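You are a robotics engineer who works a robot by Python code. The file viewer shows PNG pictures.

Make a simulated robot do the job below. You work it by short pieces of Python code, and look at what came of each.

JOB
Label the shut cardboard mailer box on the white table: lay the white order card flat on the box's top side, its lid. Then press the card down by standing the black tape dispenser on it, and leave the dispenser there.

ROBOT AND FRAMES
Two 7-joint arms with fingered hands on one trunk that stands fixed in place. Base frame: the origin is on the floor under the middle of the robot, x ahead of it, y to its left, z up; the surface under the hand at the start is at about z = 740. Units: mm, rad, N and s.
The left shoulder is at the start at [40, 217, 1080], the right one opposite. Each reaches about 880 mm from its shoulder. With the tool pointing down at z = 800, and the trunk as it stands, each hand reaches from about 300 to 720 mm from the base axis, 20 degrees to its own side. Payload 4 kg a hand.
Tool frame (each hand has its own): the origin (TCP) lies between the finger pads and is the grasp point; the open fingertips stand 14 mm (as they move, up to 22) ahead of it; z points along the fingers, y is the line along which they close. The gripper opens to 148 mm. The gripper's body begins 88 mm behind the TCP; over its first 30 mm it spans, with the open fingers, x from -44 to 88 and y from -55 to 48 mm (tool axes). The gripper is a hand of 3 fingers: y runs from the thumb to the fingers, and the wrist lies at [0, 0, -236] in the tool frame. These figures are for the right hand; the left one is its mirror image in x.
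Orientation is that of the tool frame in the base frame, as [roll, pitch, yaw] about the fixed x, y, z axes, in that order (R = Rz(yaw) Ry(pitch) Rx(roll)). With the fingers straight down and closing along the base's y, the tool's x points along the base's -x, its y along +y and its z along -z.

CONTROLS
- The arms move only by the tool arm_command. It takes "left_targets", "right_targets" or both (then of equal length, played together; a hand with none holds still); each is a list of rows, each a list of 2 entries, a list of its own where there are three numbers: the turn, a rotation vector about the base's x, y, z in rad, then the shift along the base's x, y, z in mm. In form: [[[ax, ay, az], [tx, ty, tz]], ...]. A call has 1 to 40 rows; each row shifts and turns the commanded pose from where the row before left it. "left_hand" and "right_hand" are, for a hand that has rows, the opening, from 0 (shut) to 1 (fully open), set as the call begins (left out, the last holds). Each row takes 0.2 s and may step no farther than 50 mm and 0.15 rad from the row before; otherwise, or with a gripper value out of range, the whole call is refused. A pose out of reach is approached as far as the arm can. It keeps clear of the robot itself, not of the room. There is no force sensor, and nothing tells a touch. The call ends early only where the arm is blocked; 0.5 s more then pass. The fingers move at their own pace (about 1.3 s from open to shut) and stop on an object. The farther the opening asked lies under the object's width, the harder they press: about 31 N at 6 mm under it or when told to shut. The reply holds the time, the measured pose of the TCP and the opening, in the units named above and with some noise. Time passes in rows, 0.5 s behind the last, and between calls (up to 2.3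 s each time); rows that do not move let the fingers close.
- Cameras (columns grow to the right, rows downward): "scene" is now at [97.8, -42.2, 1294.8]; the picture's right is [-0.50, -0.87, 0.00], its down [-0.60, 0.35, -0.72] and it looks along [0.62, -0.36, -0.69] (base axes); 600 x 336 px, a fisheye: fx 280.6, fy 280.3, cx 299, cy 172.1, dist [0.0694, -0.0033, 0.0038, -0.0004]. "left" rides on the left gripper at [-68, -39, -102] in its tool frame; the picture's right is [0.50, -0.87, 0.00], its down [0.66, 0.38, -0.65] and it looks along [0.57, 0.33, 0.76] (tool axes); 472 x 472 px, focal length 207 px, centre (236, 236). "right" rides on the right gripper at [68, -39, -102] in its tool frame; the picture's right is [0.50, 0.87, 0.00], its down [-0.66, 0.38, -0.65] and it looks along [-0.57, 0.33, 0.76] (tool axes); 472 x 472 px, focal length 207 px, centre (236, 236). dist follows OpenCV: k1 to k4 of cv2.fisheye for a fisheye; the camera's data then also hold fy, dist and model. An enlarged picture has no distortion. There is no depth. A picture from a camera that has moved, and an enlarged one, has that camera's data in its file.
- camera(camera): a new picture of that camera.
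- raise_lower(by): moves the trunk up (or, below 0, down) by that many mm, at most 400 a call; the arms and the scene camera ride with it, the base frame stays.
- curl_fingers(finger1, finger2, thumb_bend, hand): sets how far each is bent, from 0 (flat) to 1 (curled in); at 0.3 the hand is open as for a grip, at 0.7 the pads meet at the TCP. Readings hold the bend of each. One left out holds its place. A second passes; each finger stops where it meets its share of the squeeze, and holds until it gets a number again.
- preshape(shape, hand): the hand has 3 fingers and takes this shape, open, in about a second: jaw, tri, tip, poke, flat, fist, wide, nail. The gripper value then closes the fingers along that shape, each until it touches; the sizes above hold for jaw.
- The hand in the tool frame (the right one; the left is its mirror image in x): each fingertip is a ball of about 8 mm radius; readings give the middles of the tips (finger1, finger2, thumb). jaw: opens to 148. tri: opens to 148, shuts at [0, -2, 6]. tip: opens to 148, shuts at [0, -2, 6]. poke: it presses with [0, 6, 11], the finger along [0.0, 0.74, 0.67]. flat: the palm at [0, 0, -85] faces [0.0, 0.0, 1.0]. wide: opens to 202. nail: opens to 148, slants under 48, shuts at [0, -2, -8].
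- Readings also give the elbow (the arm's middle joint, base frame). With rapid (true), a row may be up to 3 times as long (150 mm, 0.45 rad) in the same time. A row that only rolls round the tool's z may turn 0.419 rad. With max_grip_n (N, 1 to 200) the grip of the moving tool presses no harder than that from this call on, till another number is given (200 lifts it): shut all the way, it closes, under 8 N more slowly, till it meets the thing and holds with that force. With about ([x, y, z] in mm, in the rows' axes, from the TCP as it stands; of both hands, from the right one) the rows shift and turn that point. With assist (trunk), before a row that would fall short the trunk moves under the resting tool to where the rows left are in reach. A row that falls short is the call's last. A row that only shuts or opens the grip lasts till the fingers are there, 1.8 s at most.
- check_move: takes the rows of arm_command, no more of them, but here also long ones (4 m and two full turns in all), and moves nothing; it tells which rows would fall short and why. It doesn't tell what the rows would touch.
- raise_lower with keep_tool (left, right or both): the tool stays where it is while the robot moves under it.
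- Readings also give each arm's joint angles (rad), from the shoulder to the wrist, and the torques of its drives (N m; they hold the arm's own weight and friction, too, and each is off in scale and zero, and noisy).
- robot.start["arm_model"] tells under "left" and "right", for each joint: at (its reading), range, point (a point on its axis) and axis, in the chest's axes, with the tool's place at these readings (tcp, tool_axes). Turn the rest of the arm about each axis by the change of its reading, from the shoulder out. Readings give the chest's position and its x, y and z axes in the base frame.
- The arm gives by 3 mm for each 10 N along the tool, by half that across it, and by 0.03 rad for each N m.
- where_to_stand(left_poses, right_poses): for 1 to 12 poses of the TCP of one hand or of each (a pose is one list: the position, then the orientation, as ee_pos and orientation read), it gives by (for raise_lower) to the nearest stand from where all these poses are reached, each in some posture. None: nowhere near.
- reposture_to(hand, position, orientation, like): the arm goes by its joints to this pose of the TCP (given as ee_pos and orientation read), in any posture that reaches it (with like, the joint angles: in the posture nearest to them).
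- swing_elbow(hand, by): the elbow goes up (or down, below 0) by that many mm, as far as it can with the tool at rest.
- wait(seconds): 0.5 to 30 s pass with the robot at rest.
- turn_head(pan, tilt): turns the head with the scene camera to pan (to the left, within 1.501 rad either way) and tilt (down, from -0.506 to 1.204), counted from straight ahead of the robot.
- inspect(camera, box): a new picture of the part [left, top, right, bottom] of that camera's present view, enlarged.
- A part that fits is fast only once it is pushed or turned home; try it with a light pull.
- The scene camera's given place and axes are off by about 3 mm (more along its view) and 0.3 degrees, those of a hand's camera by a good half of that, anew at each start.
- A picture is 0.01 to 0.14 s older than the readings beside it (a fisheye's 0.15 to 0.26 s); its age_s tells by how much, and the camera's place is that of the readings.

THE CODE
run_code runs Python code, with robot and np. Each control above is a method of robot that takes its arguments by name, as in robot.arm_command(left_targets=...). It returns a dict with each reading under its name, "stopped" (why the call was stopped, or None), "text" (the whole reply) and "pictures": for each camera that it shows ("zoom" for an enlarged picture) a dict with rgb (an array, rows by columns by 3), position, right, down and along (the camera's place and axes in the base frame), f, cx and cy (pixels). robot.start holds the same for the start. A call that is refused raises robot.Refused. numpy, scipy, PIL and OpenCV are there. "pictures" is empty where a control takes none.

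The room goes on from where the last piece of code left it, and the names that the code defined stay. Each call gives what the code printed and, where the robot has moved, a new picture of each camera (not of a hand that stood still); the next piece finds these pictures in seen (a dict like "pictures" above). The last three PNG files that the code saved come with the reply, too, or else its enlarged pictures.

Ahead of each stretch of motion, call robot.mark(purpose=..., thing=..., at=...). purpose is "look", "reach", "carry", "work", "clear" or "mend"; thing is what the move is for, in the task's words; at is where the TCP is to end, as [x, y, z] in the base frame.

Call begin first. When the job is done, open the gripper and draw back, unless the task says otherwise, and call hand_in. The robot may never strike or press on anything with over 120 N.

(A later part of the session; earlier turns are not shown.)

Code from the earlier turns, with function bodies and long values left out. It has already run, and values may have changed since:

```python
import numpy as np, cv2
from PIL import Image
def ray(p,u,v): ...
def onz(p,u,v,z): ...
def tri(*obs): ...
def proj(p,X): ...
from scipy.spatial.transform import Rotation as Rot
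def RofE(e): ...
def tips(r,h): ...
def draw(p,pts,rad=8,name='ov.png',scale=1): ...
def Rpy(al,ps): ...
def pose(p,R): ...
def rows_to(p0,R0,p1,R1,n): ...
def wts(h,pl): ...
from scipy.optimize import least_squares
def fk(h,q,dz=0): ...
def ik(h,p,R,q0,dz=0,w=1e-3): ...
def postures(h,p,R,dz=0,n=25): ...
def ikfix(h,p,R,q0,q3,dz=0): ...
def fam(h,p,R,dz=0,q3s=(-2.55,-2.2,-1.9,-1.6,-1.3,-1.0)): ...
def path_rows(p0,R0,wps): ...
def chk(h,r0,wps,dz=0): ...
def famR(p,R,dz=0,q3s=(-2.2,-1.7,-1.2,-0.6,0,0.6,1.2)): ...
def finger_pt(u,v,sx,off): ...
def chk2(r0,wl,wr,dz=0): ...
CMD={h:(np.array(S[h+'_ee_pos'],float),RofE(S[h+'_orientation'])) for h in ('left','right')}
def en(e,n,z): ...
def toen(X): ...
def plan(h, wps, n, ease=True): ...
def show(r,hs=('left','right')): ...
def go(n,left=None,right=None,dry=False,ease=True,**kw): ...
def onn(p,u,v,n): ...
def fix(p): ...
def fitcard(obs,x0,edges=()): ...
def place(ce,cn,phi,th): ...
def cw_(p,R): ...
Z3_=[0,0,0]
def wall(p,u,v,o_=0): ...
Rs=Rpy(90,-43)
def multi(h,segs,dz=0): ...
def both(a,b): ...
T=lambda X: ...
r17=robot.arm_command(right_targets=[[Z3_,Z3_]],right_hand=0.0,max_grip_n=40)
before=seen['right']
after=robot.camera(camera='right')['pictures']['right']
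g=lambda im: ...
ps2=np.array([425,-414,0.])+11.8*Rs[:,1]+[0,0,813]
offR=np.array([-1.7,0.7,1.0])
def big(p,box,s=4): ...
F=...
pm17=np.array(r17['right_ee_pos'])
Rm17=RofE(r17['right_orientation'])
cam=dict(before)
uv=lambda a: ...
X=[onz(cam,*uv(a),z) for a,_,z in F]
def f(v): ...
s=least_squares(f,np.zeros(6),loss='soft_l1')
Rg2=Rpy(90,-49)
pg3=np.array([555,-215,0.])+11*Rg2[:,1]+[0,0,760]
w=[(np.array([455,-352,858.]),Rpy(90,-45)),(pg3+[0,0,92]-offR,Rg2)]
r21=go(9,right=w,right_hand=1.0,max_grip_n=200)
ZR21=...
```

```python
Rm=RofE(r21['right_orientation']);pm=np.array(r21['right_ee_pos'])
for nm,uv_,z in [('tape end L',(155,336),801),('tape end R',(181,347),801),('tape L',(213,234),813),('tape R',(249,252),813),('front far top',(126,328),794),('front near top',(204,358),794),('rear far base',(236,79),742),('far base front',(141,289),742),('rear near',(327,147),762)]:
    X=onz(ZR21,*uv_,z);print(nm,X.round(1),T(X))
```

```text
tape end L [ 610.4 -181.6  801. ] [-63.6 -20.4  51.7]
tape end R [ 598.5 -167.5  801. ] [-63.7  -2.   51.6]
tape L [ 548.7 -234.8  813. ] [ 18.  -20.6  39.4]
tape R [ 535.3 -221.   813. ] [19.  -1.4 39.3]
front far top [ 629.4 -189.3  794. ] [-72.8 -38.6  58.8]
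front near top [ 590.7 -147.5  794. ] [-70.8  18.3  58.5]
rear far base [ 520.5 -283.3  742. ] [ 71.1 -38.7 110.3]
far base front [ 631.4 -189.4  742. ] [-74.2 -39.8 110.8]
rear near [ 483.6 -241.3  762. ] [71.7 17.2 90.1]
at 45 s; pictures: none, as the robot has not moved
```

```python
offR=pm-CMD['right'][0]
pg4=pm.copy();pg4[2]=759.5
robot.mark(purpose='mend',thing='tape dispenser',at=pg4.round().tolist())
r22=go(5,right=[(pg4-offR,Rg2)])
r23=robot.curl_fingers(finger1=0.505,finger2=0.505,thumb_bend=0.68,hand='right');show(r23,['right']);print(r23['right_bend'],r23['right_shape'])
```

```text
stopped None clock 46.8
right [ 548.8 -208.4  758.8] err [-0.7 -1.   0.7] [ 0.    -0.004 -0.005] w 147.8 q [0.63, -0.251, 0.466, 1.148, 2.016, 2.011, -0.11] tau [14.97, -1.22, -2.18, 3.88, -0.43, -0.12, 0.13] elb [272.8, -137.0, 1003.9] 
  tips [[70.4, 41.7, 6.0], [-70.9, 40.3, 6.0], [-0.1, -82.2, 6.1]]
stopped None clock 48.1
right [ 548.9 -208.7  759.9] err [-0.6 -1.3  1.8] [-0.01  -0.014 -0.004] w 70.4 q [0.627, -0.253, 0.464, 1.159, 2.014, 2.004, -0.108] tau [13.97, -2.95, -2.41, 2.46, -0.04, 0.72, 0.15] elb [270.5, -136.4, 1006.1] 
  tips [[50.7, 36.9, 6.8], [-48.7, 37.0, 7.1], [0.0, -31.4, 12.2]]
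[0.4, 0.41, 0.64] fingers
at 48 s; pictures: scene, right
```

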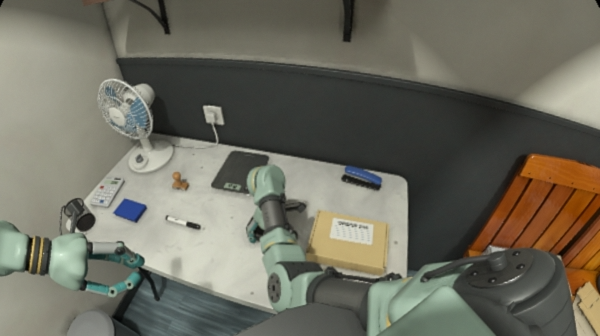

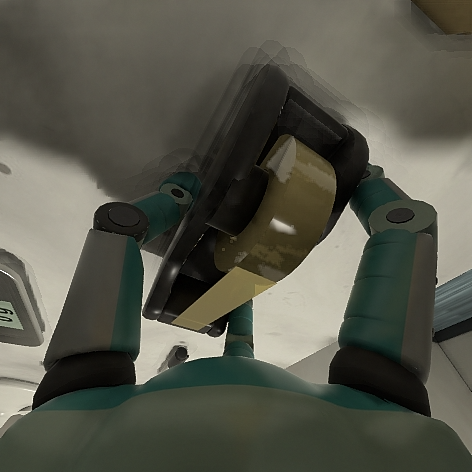

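```python
r24=robot.wait(seconds=0.5);show(r24,['right']);print(r24['right_bend'])
G1=robot.camera(camera='right')['pictures']['right']
Image.fromarray(big(G1,(110,40,400,360),3)).save('a.png')
zl=robot.inspect(camera='left',box=[130,0,270,140]);Image.fromarray(zl['pictures']['zoom']['rgb']).save('b.png')
zb=robot.inspect(camera='scene',box=[235,185,315,265]);Image.fromarray(zb['pictures']['zoom']['rgb']).save('c.png')
```

```text
stopped None clock 48.6
right [ 549.1 -208.9  759.7] err [-0.4 -1.5  1.6] [-0.01  -0.014 -0.002] w 70.3 q [0.627, -0.253, 0.464, 1.157, 2.014, 2.004, -0.108] tau [13.86, -2.88, -2.29, 2.58, 0.07, 0.83, 0.09] elb [270.5, -136.4, 1006.1] 
  tips [[50.1, 37.9, 6.8], [-50.7, 36.9, 6.7], [-0.5, -29.5, 12.1]]
[0.4, 0.41, 0.64]
at 49 s; pictures: scene, a.png, b.png, c.png
```

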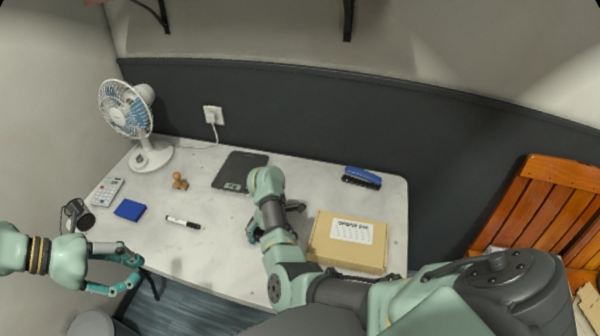

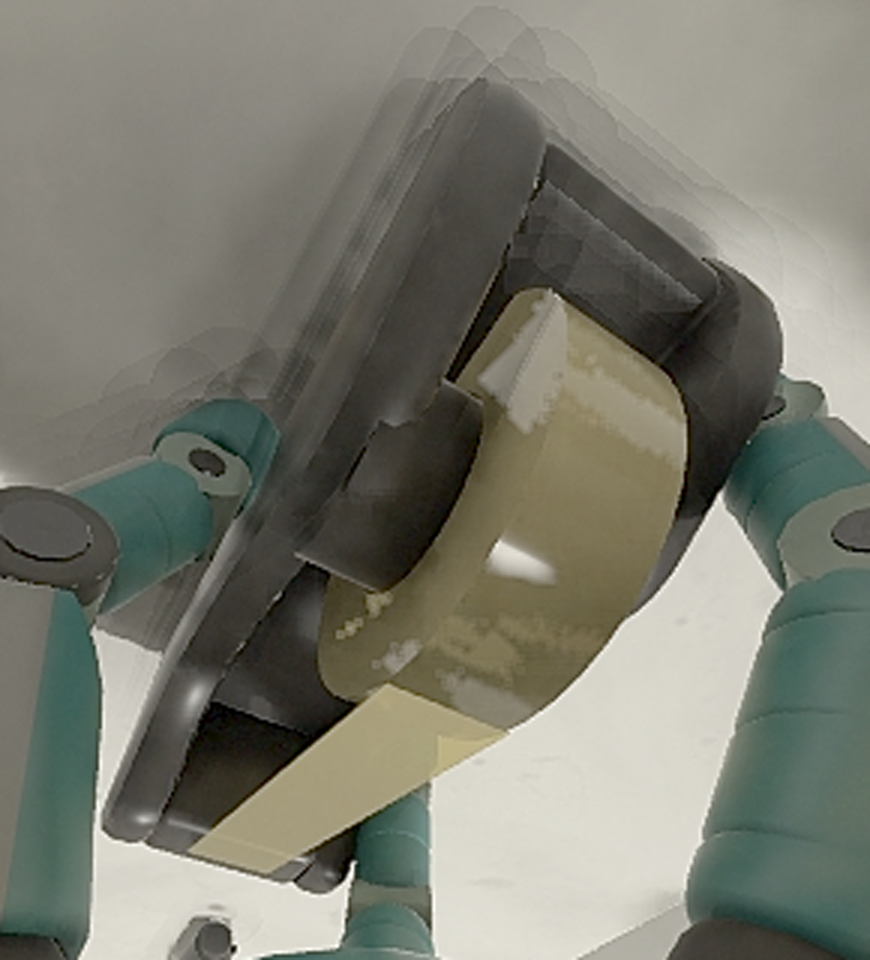

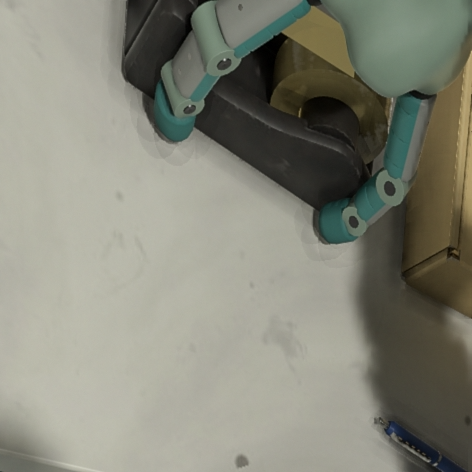

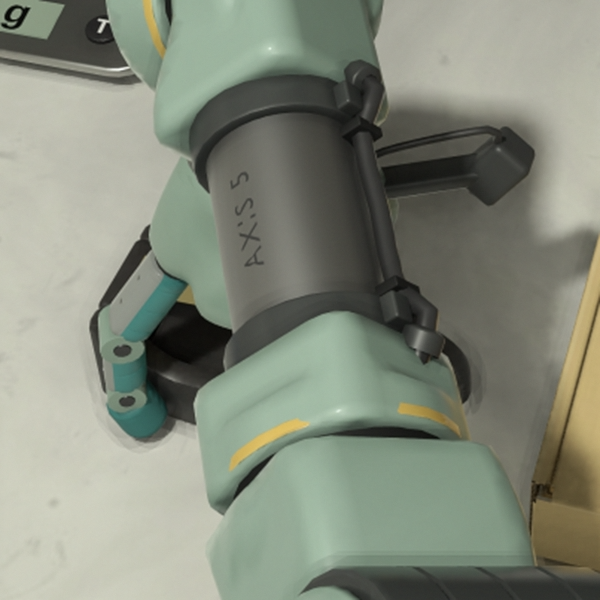

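```python
robot.mark(purpose='carry',thing='tape dispenser',at=[426,-415,809])
rows=[[Z3_,[0,0,s]] for s in (4,6,5)]
r25=robot.arm_command(right_targets=rows);CMD['right']=(CMD['right'][0]+[0,0,15],Rg2);show(r25,['right']);print(r25['right_bend'])
G2=robot.camera(camera='right')['pictures']['right']
r26=robot.wait(seconds=1.5);show(r26,['right']);print(r26['right_bend'])
G3=robot.camera(camera='right')['pictures']['right']
Image.fromarray(big(G2,(110,40,400,360),3)).save('a.png');Image.fromarray(big(G3,(110,40,400,360),3)).save('b.png')
zl=robot.inspect(camera='left',box=[130,0,270,140]);Image.fromarray(zl['pictures']['zoom']['rgb']).save('c.png')
```

```text
stopped None clock 49.7
right [ 547.9 -207.3  773.8] err [-1.6  0.1  0.7] [-0.002 -0.006 -0.004] w 70.3 q [0.632, -0.258, 0.454, 1.201, 1.972, 2.086, -0.161] tau [18.59, -1.03, -3.25, 5.32, -0.53, 0.08, 0.05] elb [270.9, -137.1, 1004.7] 
  tips [[50.6, 39.3, 6.5], [-50.4, 38.3, 6.8], [-0.5, -29.5, 12.1]]
[0.4, 0.41, 0.64]
stopped None clock 51.2
right [ 548.  -207.7  773.8] err [-1.5 -0.3  0.7] [-0.002 -0.006 -0.004] w 70.3 q [0.632, -0.257, 0.454, 1.201, 1.972, 2.086, -0.161] tau [18.31, -1.08, -3.05, 5.2, -0.43, -0.01, 0.08] elb [270.9, -137.1, 1004.7] 
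  tips [[50.6, 39.3, 6.5], [-50.4, 38.3, 6.8], [-0.5, -29.5, 12.1]]
[0.4, 0.41, 0.64]
at 51 s; pictures: scene, right, a.png, b.png, c.png
```

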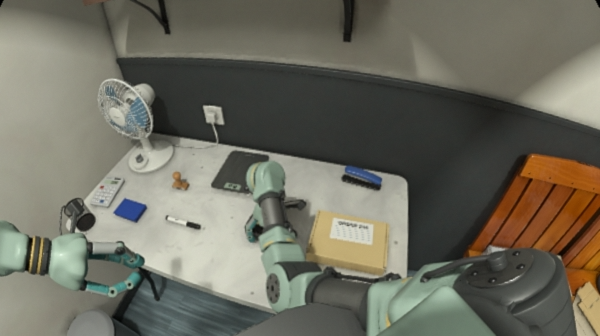

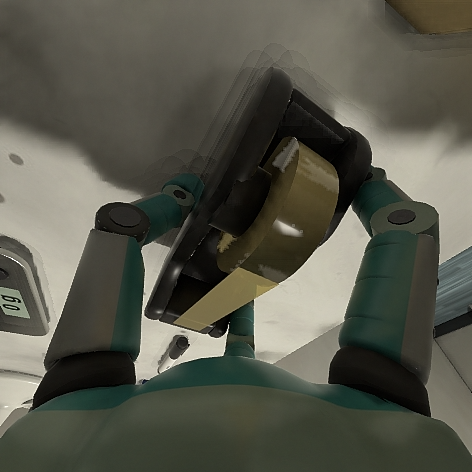

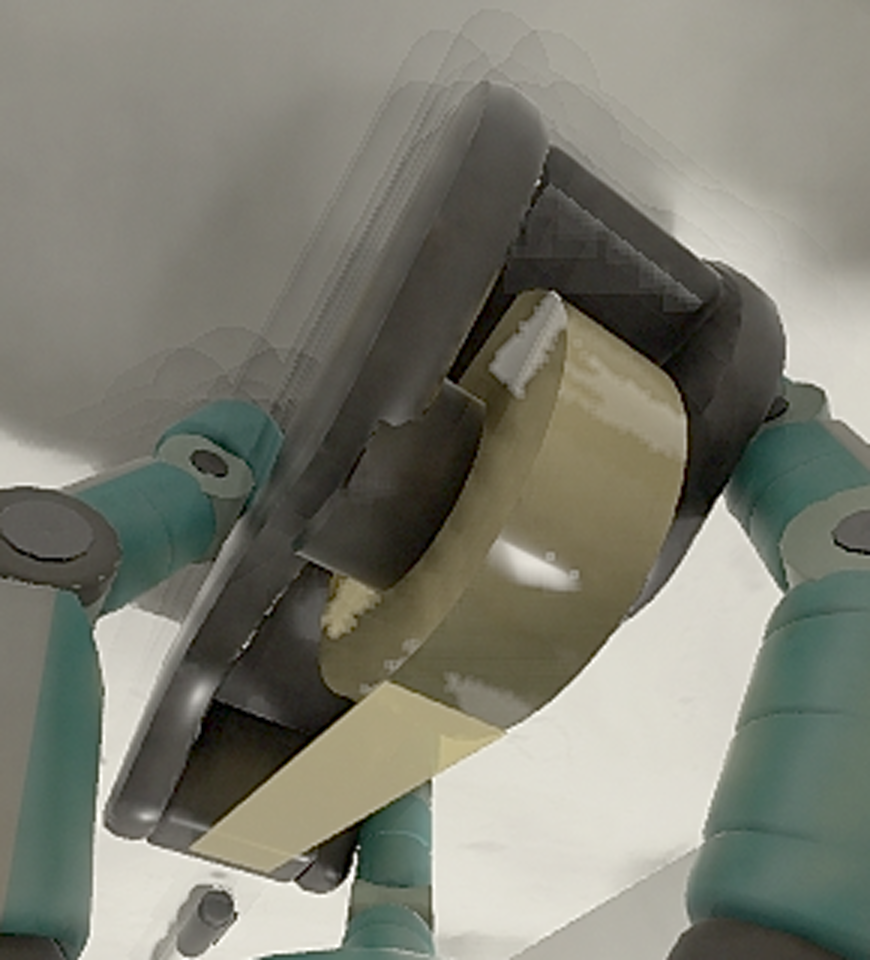

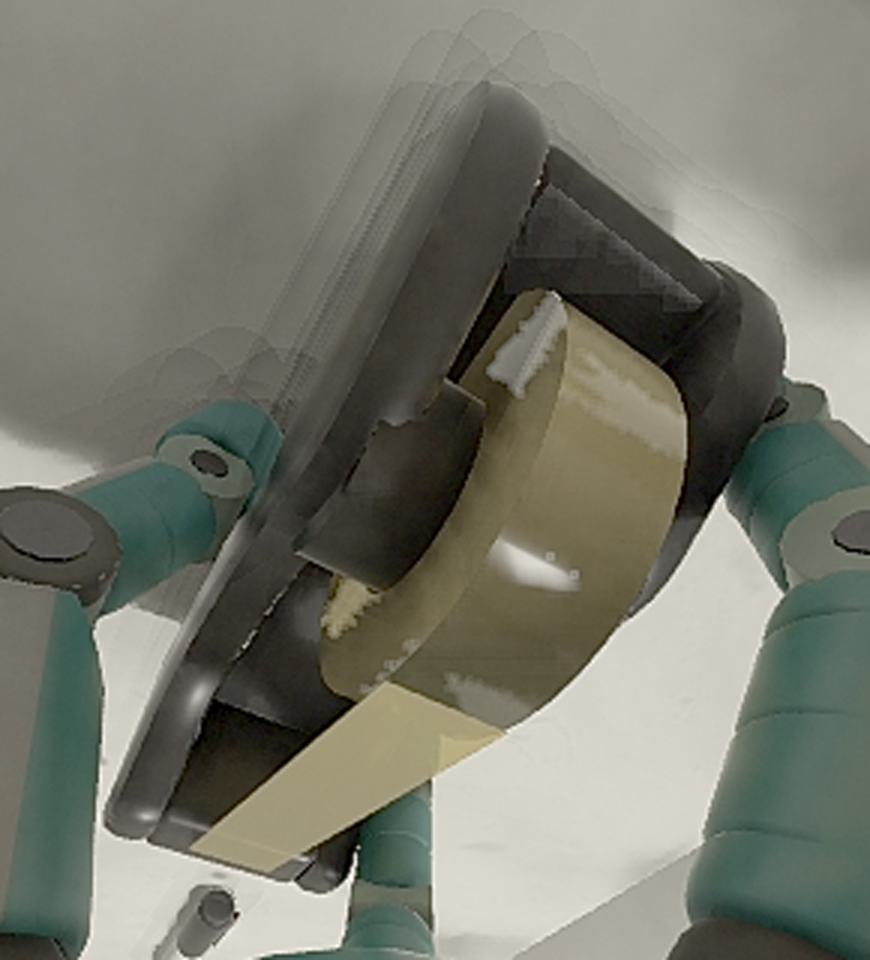

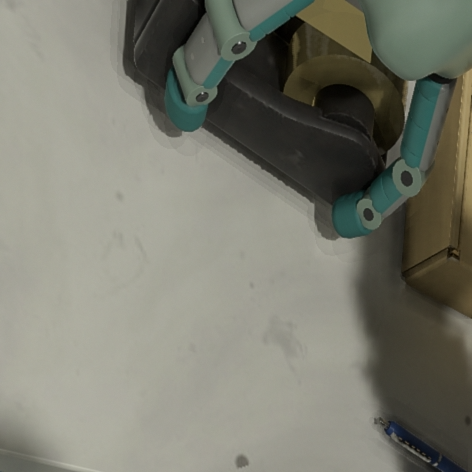

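```python
Rm=RofE(r26['right_orientation']);pm=np.array(r26['right_ee_pos'])
uv2=lambda a:((a[0]-1)/3+110,(a[1]-1)/3+40)
q=[T(onz(G3,*uv2(a),z+14)) for a,z in [((191,850),801),((277,871),801),((388,683),813),((507,731),813)]];print(q)
yc=np.mean([x[1] for x in q]);xc=(q[0][0]+q[1][0])/2+62.7;print(xc,yc)
card_c=en(7.0,593.5,0)
ps3=card_c-Rs@np.array([xc,yc,0]);ps3[2]=808.7;print(ps3)
offR=pm-CMD['right'][0]
robot.mark(purpose='carry',thing='tape dispenser',at=ps3.round().tolist())
w=[(np.array([546,-211,812.]),Rg2),(np.array([532,-235,827.]),Rpy(90,-48)),(np.array([470,-338,827.]),Rpy(90,-45)),(ps3+[0,0,10]-offR,Rs)]
r27=go(18,right=w)
if r27:
    G4=robot.camera(camera='right')['pictures']['right'];Image.fromarray(big(G4,(110,10,400,360),3)).save('a.png')
    zl=robot.inspect(camera='left',box=[235,0,355,120]);ZL27=zl['pictures']['zoom'];Image.fromarray(ZL27['rgb']).save('b.png')
    zb=robot.inspect(camera='scene',box=[300,190,400,290]);ZB27=zb['pictures']['zoom'];Image.fromarray(ZB27['rgb']).save('c.png')
```

```text
[array([-61.6, -10.5, -41. ]), array([-61.1,   8.9, -41.1]), array([ 17. ,  -9.2, -53.2]), array([ 16.7,   9.5, -53.3])]
1.3500000000000014 -0.32499999999999973
[ 425.301 -413.509  808.7  ]
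stopped None clock 55.9
right [ 426.  -414.6  819.4] err [-0.8 -1.4  1.4] [ 0.    -0.003 -0.006] w 69.8 q [0.564, -0.091, 0.845, 1.667, 1.614, 2.553, -1.213] tau [14.27, 4.48, -3.85, 4.59, -0.36, -0.05, 0.14] elb [252.0, -202.3, 976.0] 
  tips [[50.6, 39.3, 6.5], [-48.7, 38.3, 6.9], [-0.4, -28.4, 11.3]]
at 56 s; pictures: scene, right, a.png, b.png, c.png
```

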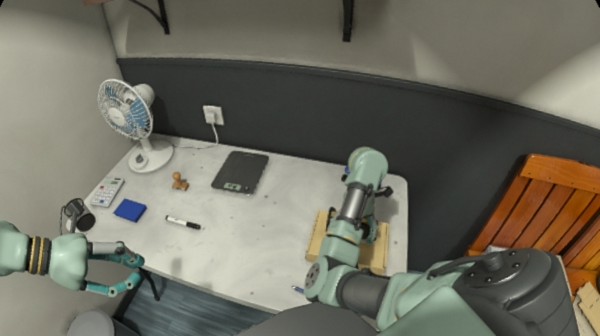

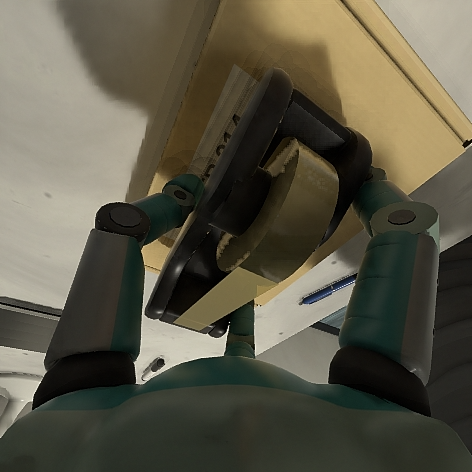

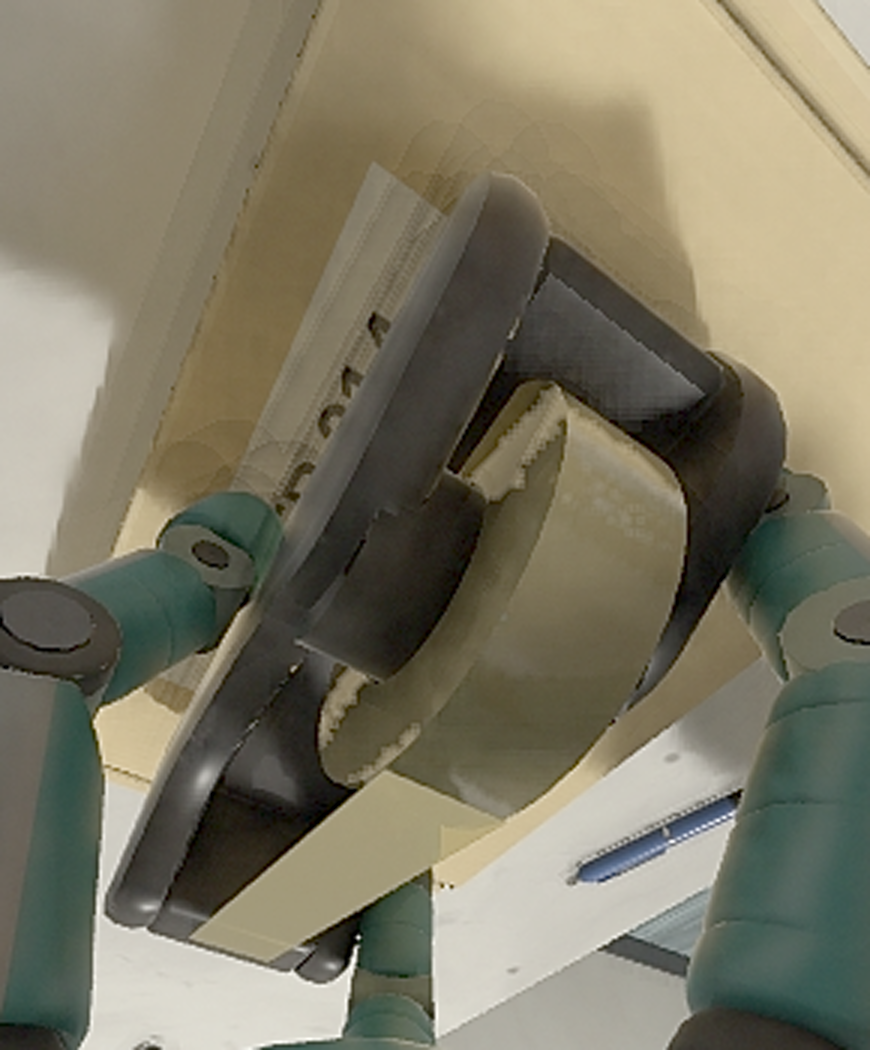

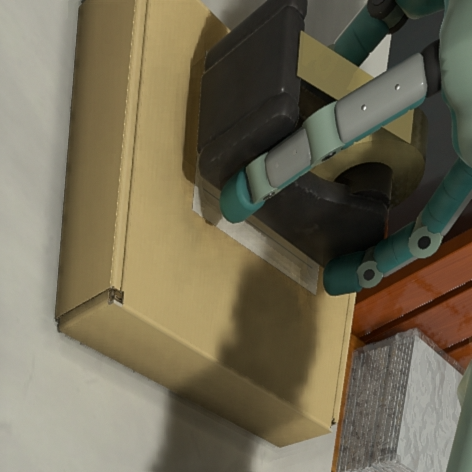

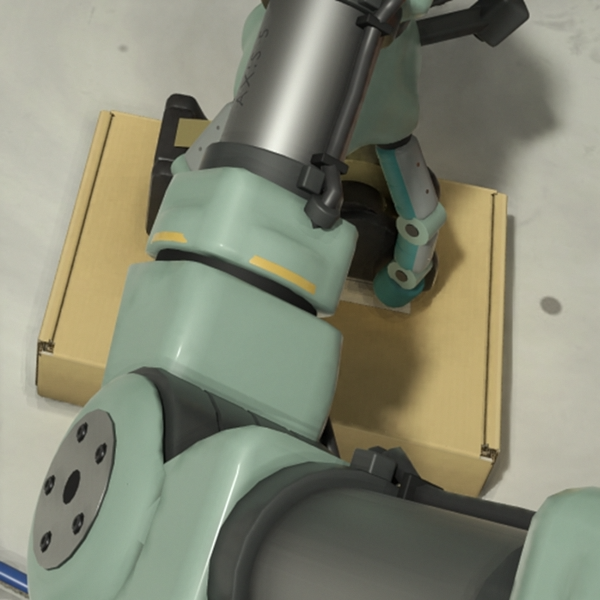

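```python
Rm=RofE(r27['right_orientation']);pm=np.array(r27['right_ee_pos'])
print('card corner in tool',T(onz(G4,(374-1)/3+110,(162-1)/3+10,789)))
rows=[[Z3_,[0,0,-s]] for s in (4,4,2.5,1.5)]
r28=robot.arm_command(right_targets=rows);CMD['right']=(CMD['right'][0]+[0,0,-12],Rs);show(r28,['right'])
G5=robot.camera(camera='right')['pictures']['right'];Image.fromarray(big(G5,(110,10,400,360),3)).save('a.png')
zl=robot.inspect(camera='left',box=[265,20,345,100]);Image.fromarray(zl['pictures']['zoom']['rgb']).save('b.png')
```

```text
card corner in tool [ 63.8 -38.1  30.3]
stopped None clock 57.0
right [ 427.1 -413.6  809.3] err [ 0.3 -0.4  3.3] [-0.    -0.007 -0.003] w 69.8 q [0.543, -0.084, 0.836, 1.646, 1.688, 2.499, -1.147] tau [12.24, 4.52, -2.82, 3.32, -0.49, -0.06, 0.15] elb [246.1, -206.3, 974.2] 
  tips [[50.6, 39.3, 6.5], [-48.6, 39.0, 6.1], [-0.4, -28.4, 11.3]]
at 57 s; pictures: scene, right, a.png, b.png
```

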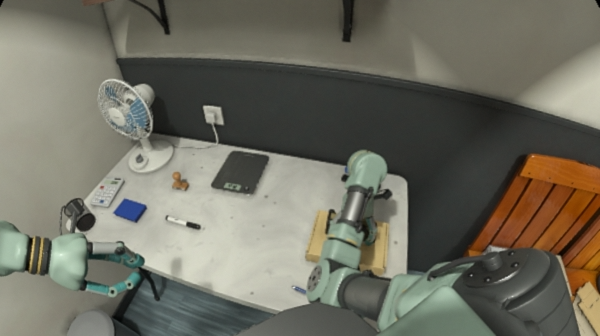

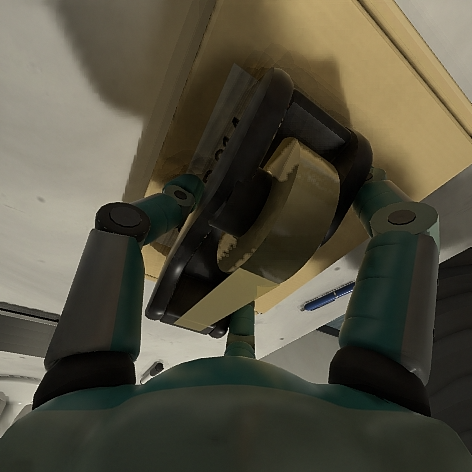

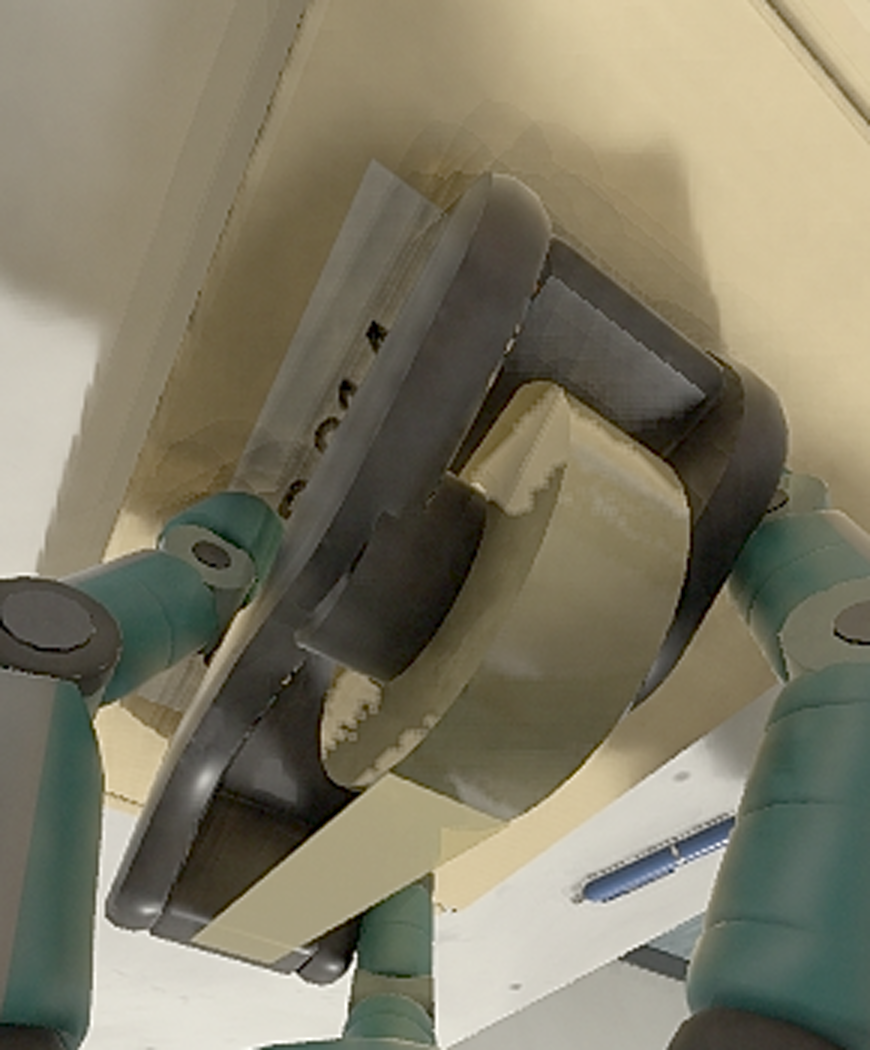

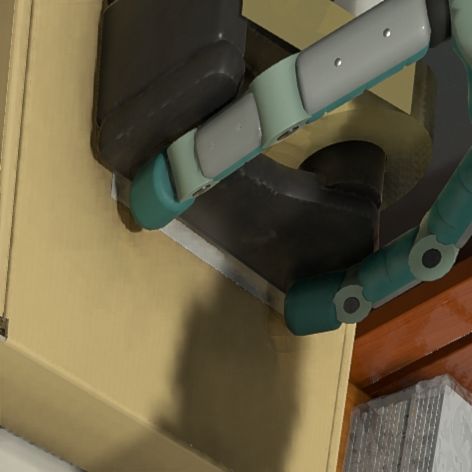

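```python
end=np.array([365,-520,965.])
robot.mark(purpose='clear',thing='tape dispenser',at=end.tolist())
r29=robot.arm_command(right_targets=[[Z3_,Z3_]],right_hand=1.0);show(r29,['right']);print(r29['right_shape'],r29['right_bend'])
G6=robot.camera(camera='right')['pictures']['right'];Image.fromarray(G6['rgb']).save('a.png')
if r29['right_grip_width']>135:
    p0=CMD['right'][0]
    r30=go(10,right=[(p0+[0,0,50],Rs),(p0+[-2,-4,95],Rs),(end,Rpy(90,-52))])
```

```text
stopped None clock 57.8
right [ 425.3 -413.4  806.4] err [-1.5 -0.2  0.4] [-0.002 -0.008 -0.005] w 74.2 q [0.539, -0.084, 0.834, 1.642, 1.698, 2.489, -1.134] tau [12.94, 4.65, -2.45, 3.11, -0.41, -0.01, 0.08] elb [246.3, -209.0, 972.3] 
  tips [[53.1, 41.6, 7.1], [-51.3, 41.4, 7.6], [0.0, -32.7, 10.7]]
jaw [0.38, 0.38, 0.62]
at 58 s; pictures: scene, right, a.png
```

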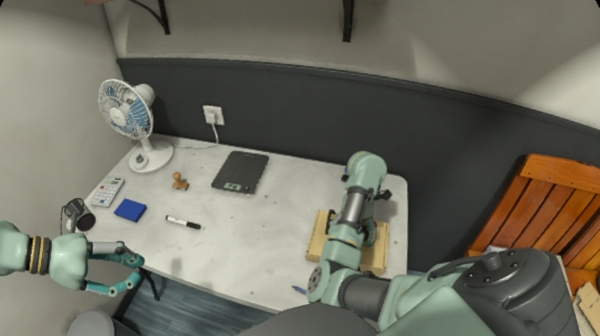

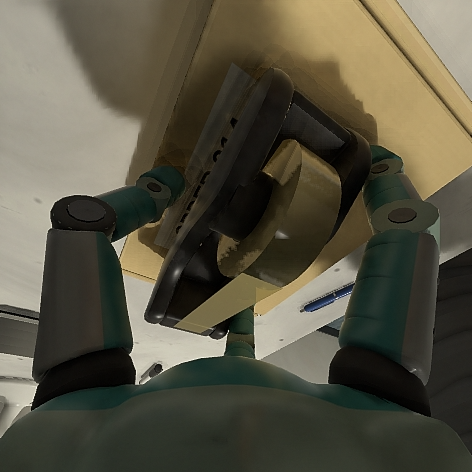

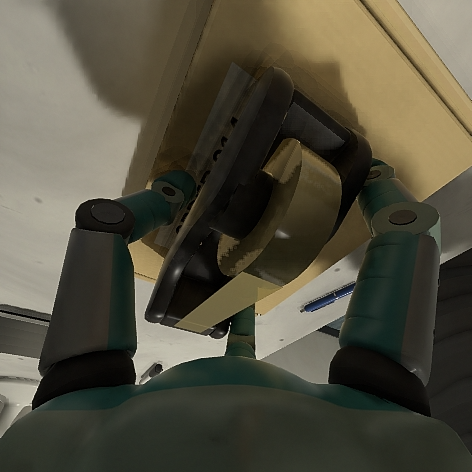

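```python
r29=robot.wait(seconds=0.5);print(r29['right_grip_width'],r29['right_fingertips'])
if r29['right_grip_width']>115:
    p0=CMD['right'][0]
    r30=go(10,right=[(p0+[0,0,50],Rs),(p0+[-2,-4,95],Rs),(end,Rpy(90,-52))])
    if r30:
        zb=robot.inspect(camera='scene',box=[300,185,400,285]);ZB30=zb['pictures']['zoom']
        zl=robot.inspect(camera='left',box=[235,0,355,120]);ZL30=zl['pictures']['zoom']
        zr=robot.inspect(camera='right',box=[190,90,390,290]);ZR30=zr['pictures']['zoom']
```

```text
147.9 [[74.6, 39.2, 4.5], [-76.1, 36.8, 5.3], [0.0, -82.1, 5.6]]
stopped None clock 61.6
right [ 364.8 -519.9  966.2] err [-0.2  0.1  1.2] [ 0.003 -0.009  0.   ] w 147.9 q [1.131, 0.023, 1.337, 1.824, 1.025, 2.447, -1.763] tau [14.17, 3.38, -5.78, 0.59, -0.52, 0.07, 0.12] elb [373.0, -254.9, 1125.4] 
  tips [[70.8, 40.9, 6.1], [-71.4, 41.2, 6.5], [0.0, -82.1, 5.6]]
at 62 s; pictures: scene, right, 443_zoom.png, 444_zoom.png, 445_zoom.png
```

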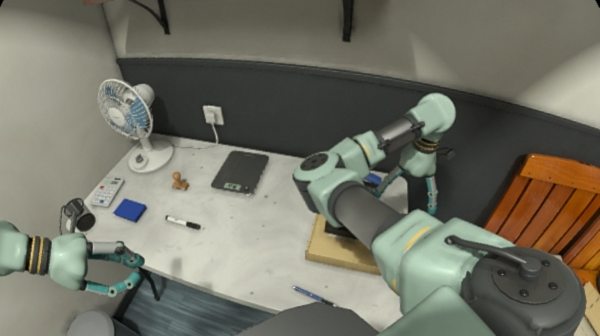

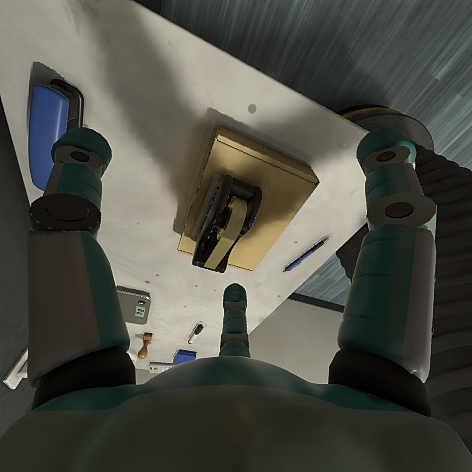

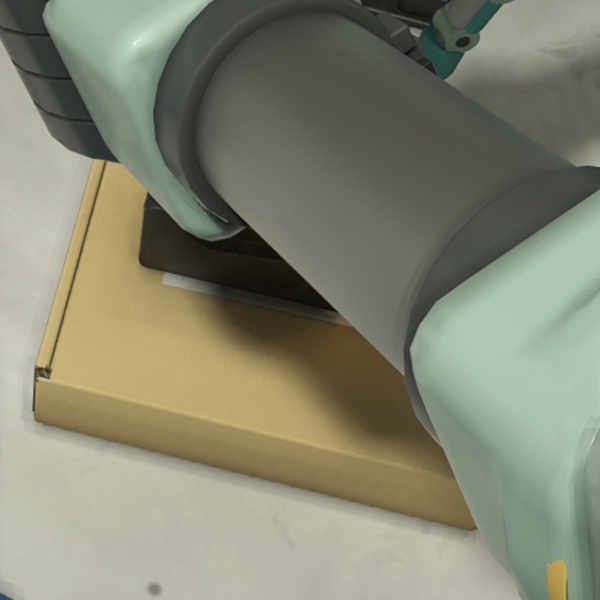

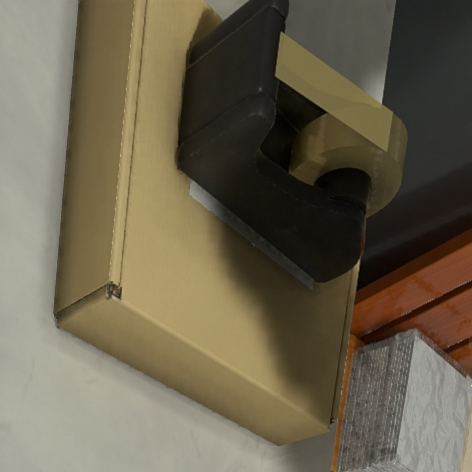

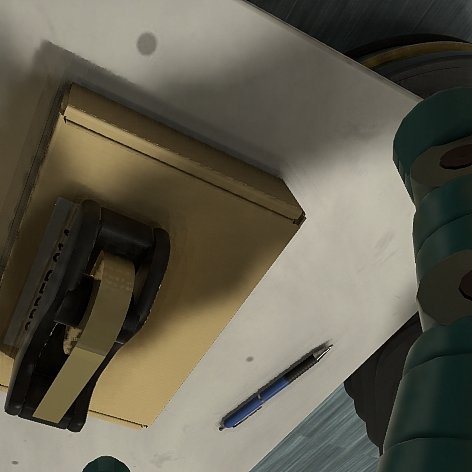

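```python
print('card',toen(onz(ZR30,58,197,789)),toen(onz(ZR30,3,343,789)),toen(onz(ZL30,189,194,789)),toen(onz(ZL30,313,291,789)))
print('tape',[toen(onz(ZR30,u,v,z)) for u,v,z in [(33,416,850),(58,424,850),(75,347,862),(106,356,862)]])
print('box',[toen(onz(ZR30,u,v,789)) for u,v in [(65,112),(304,219),(146,428)]])
print('pen',onz(ZR30,220,429,745).round(),onz(ZR30,332,345,745).round())
```

```text
card [-53.4 636.  789. ] [ 73.9 636.  789. ] [ 71.2 559.8 789. ] [-56.3 559.5 789. ]
tape [array([ 74.5, 604.3, 850. ]), array([ 75.8, 585.8, 850. ]), array([ -6.4, 603.1, 862. ]), array([ -7. , 584.2, 862. ])]
box [array([-100.4,  648.3,  789. ]), array([-99.9, 490.8, 789. ]), array([121.8, 491.9, 789. ])]
pen [ 379. -180.  745.] [ 260. -258.  745.]
at 62 s; pictures: none, as the robot has not moved
```

Request:
hand_in()

```text
Handed in.
```

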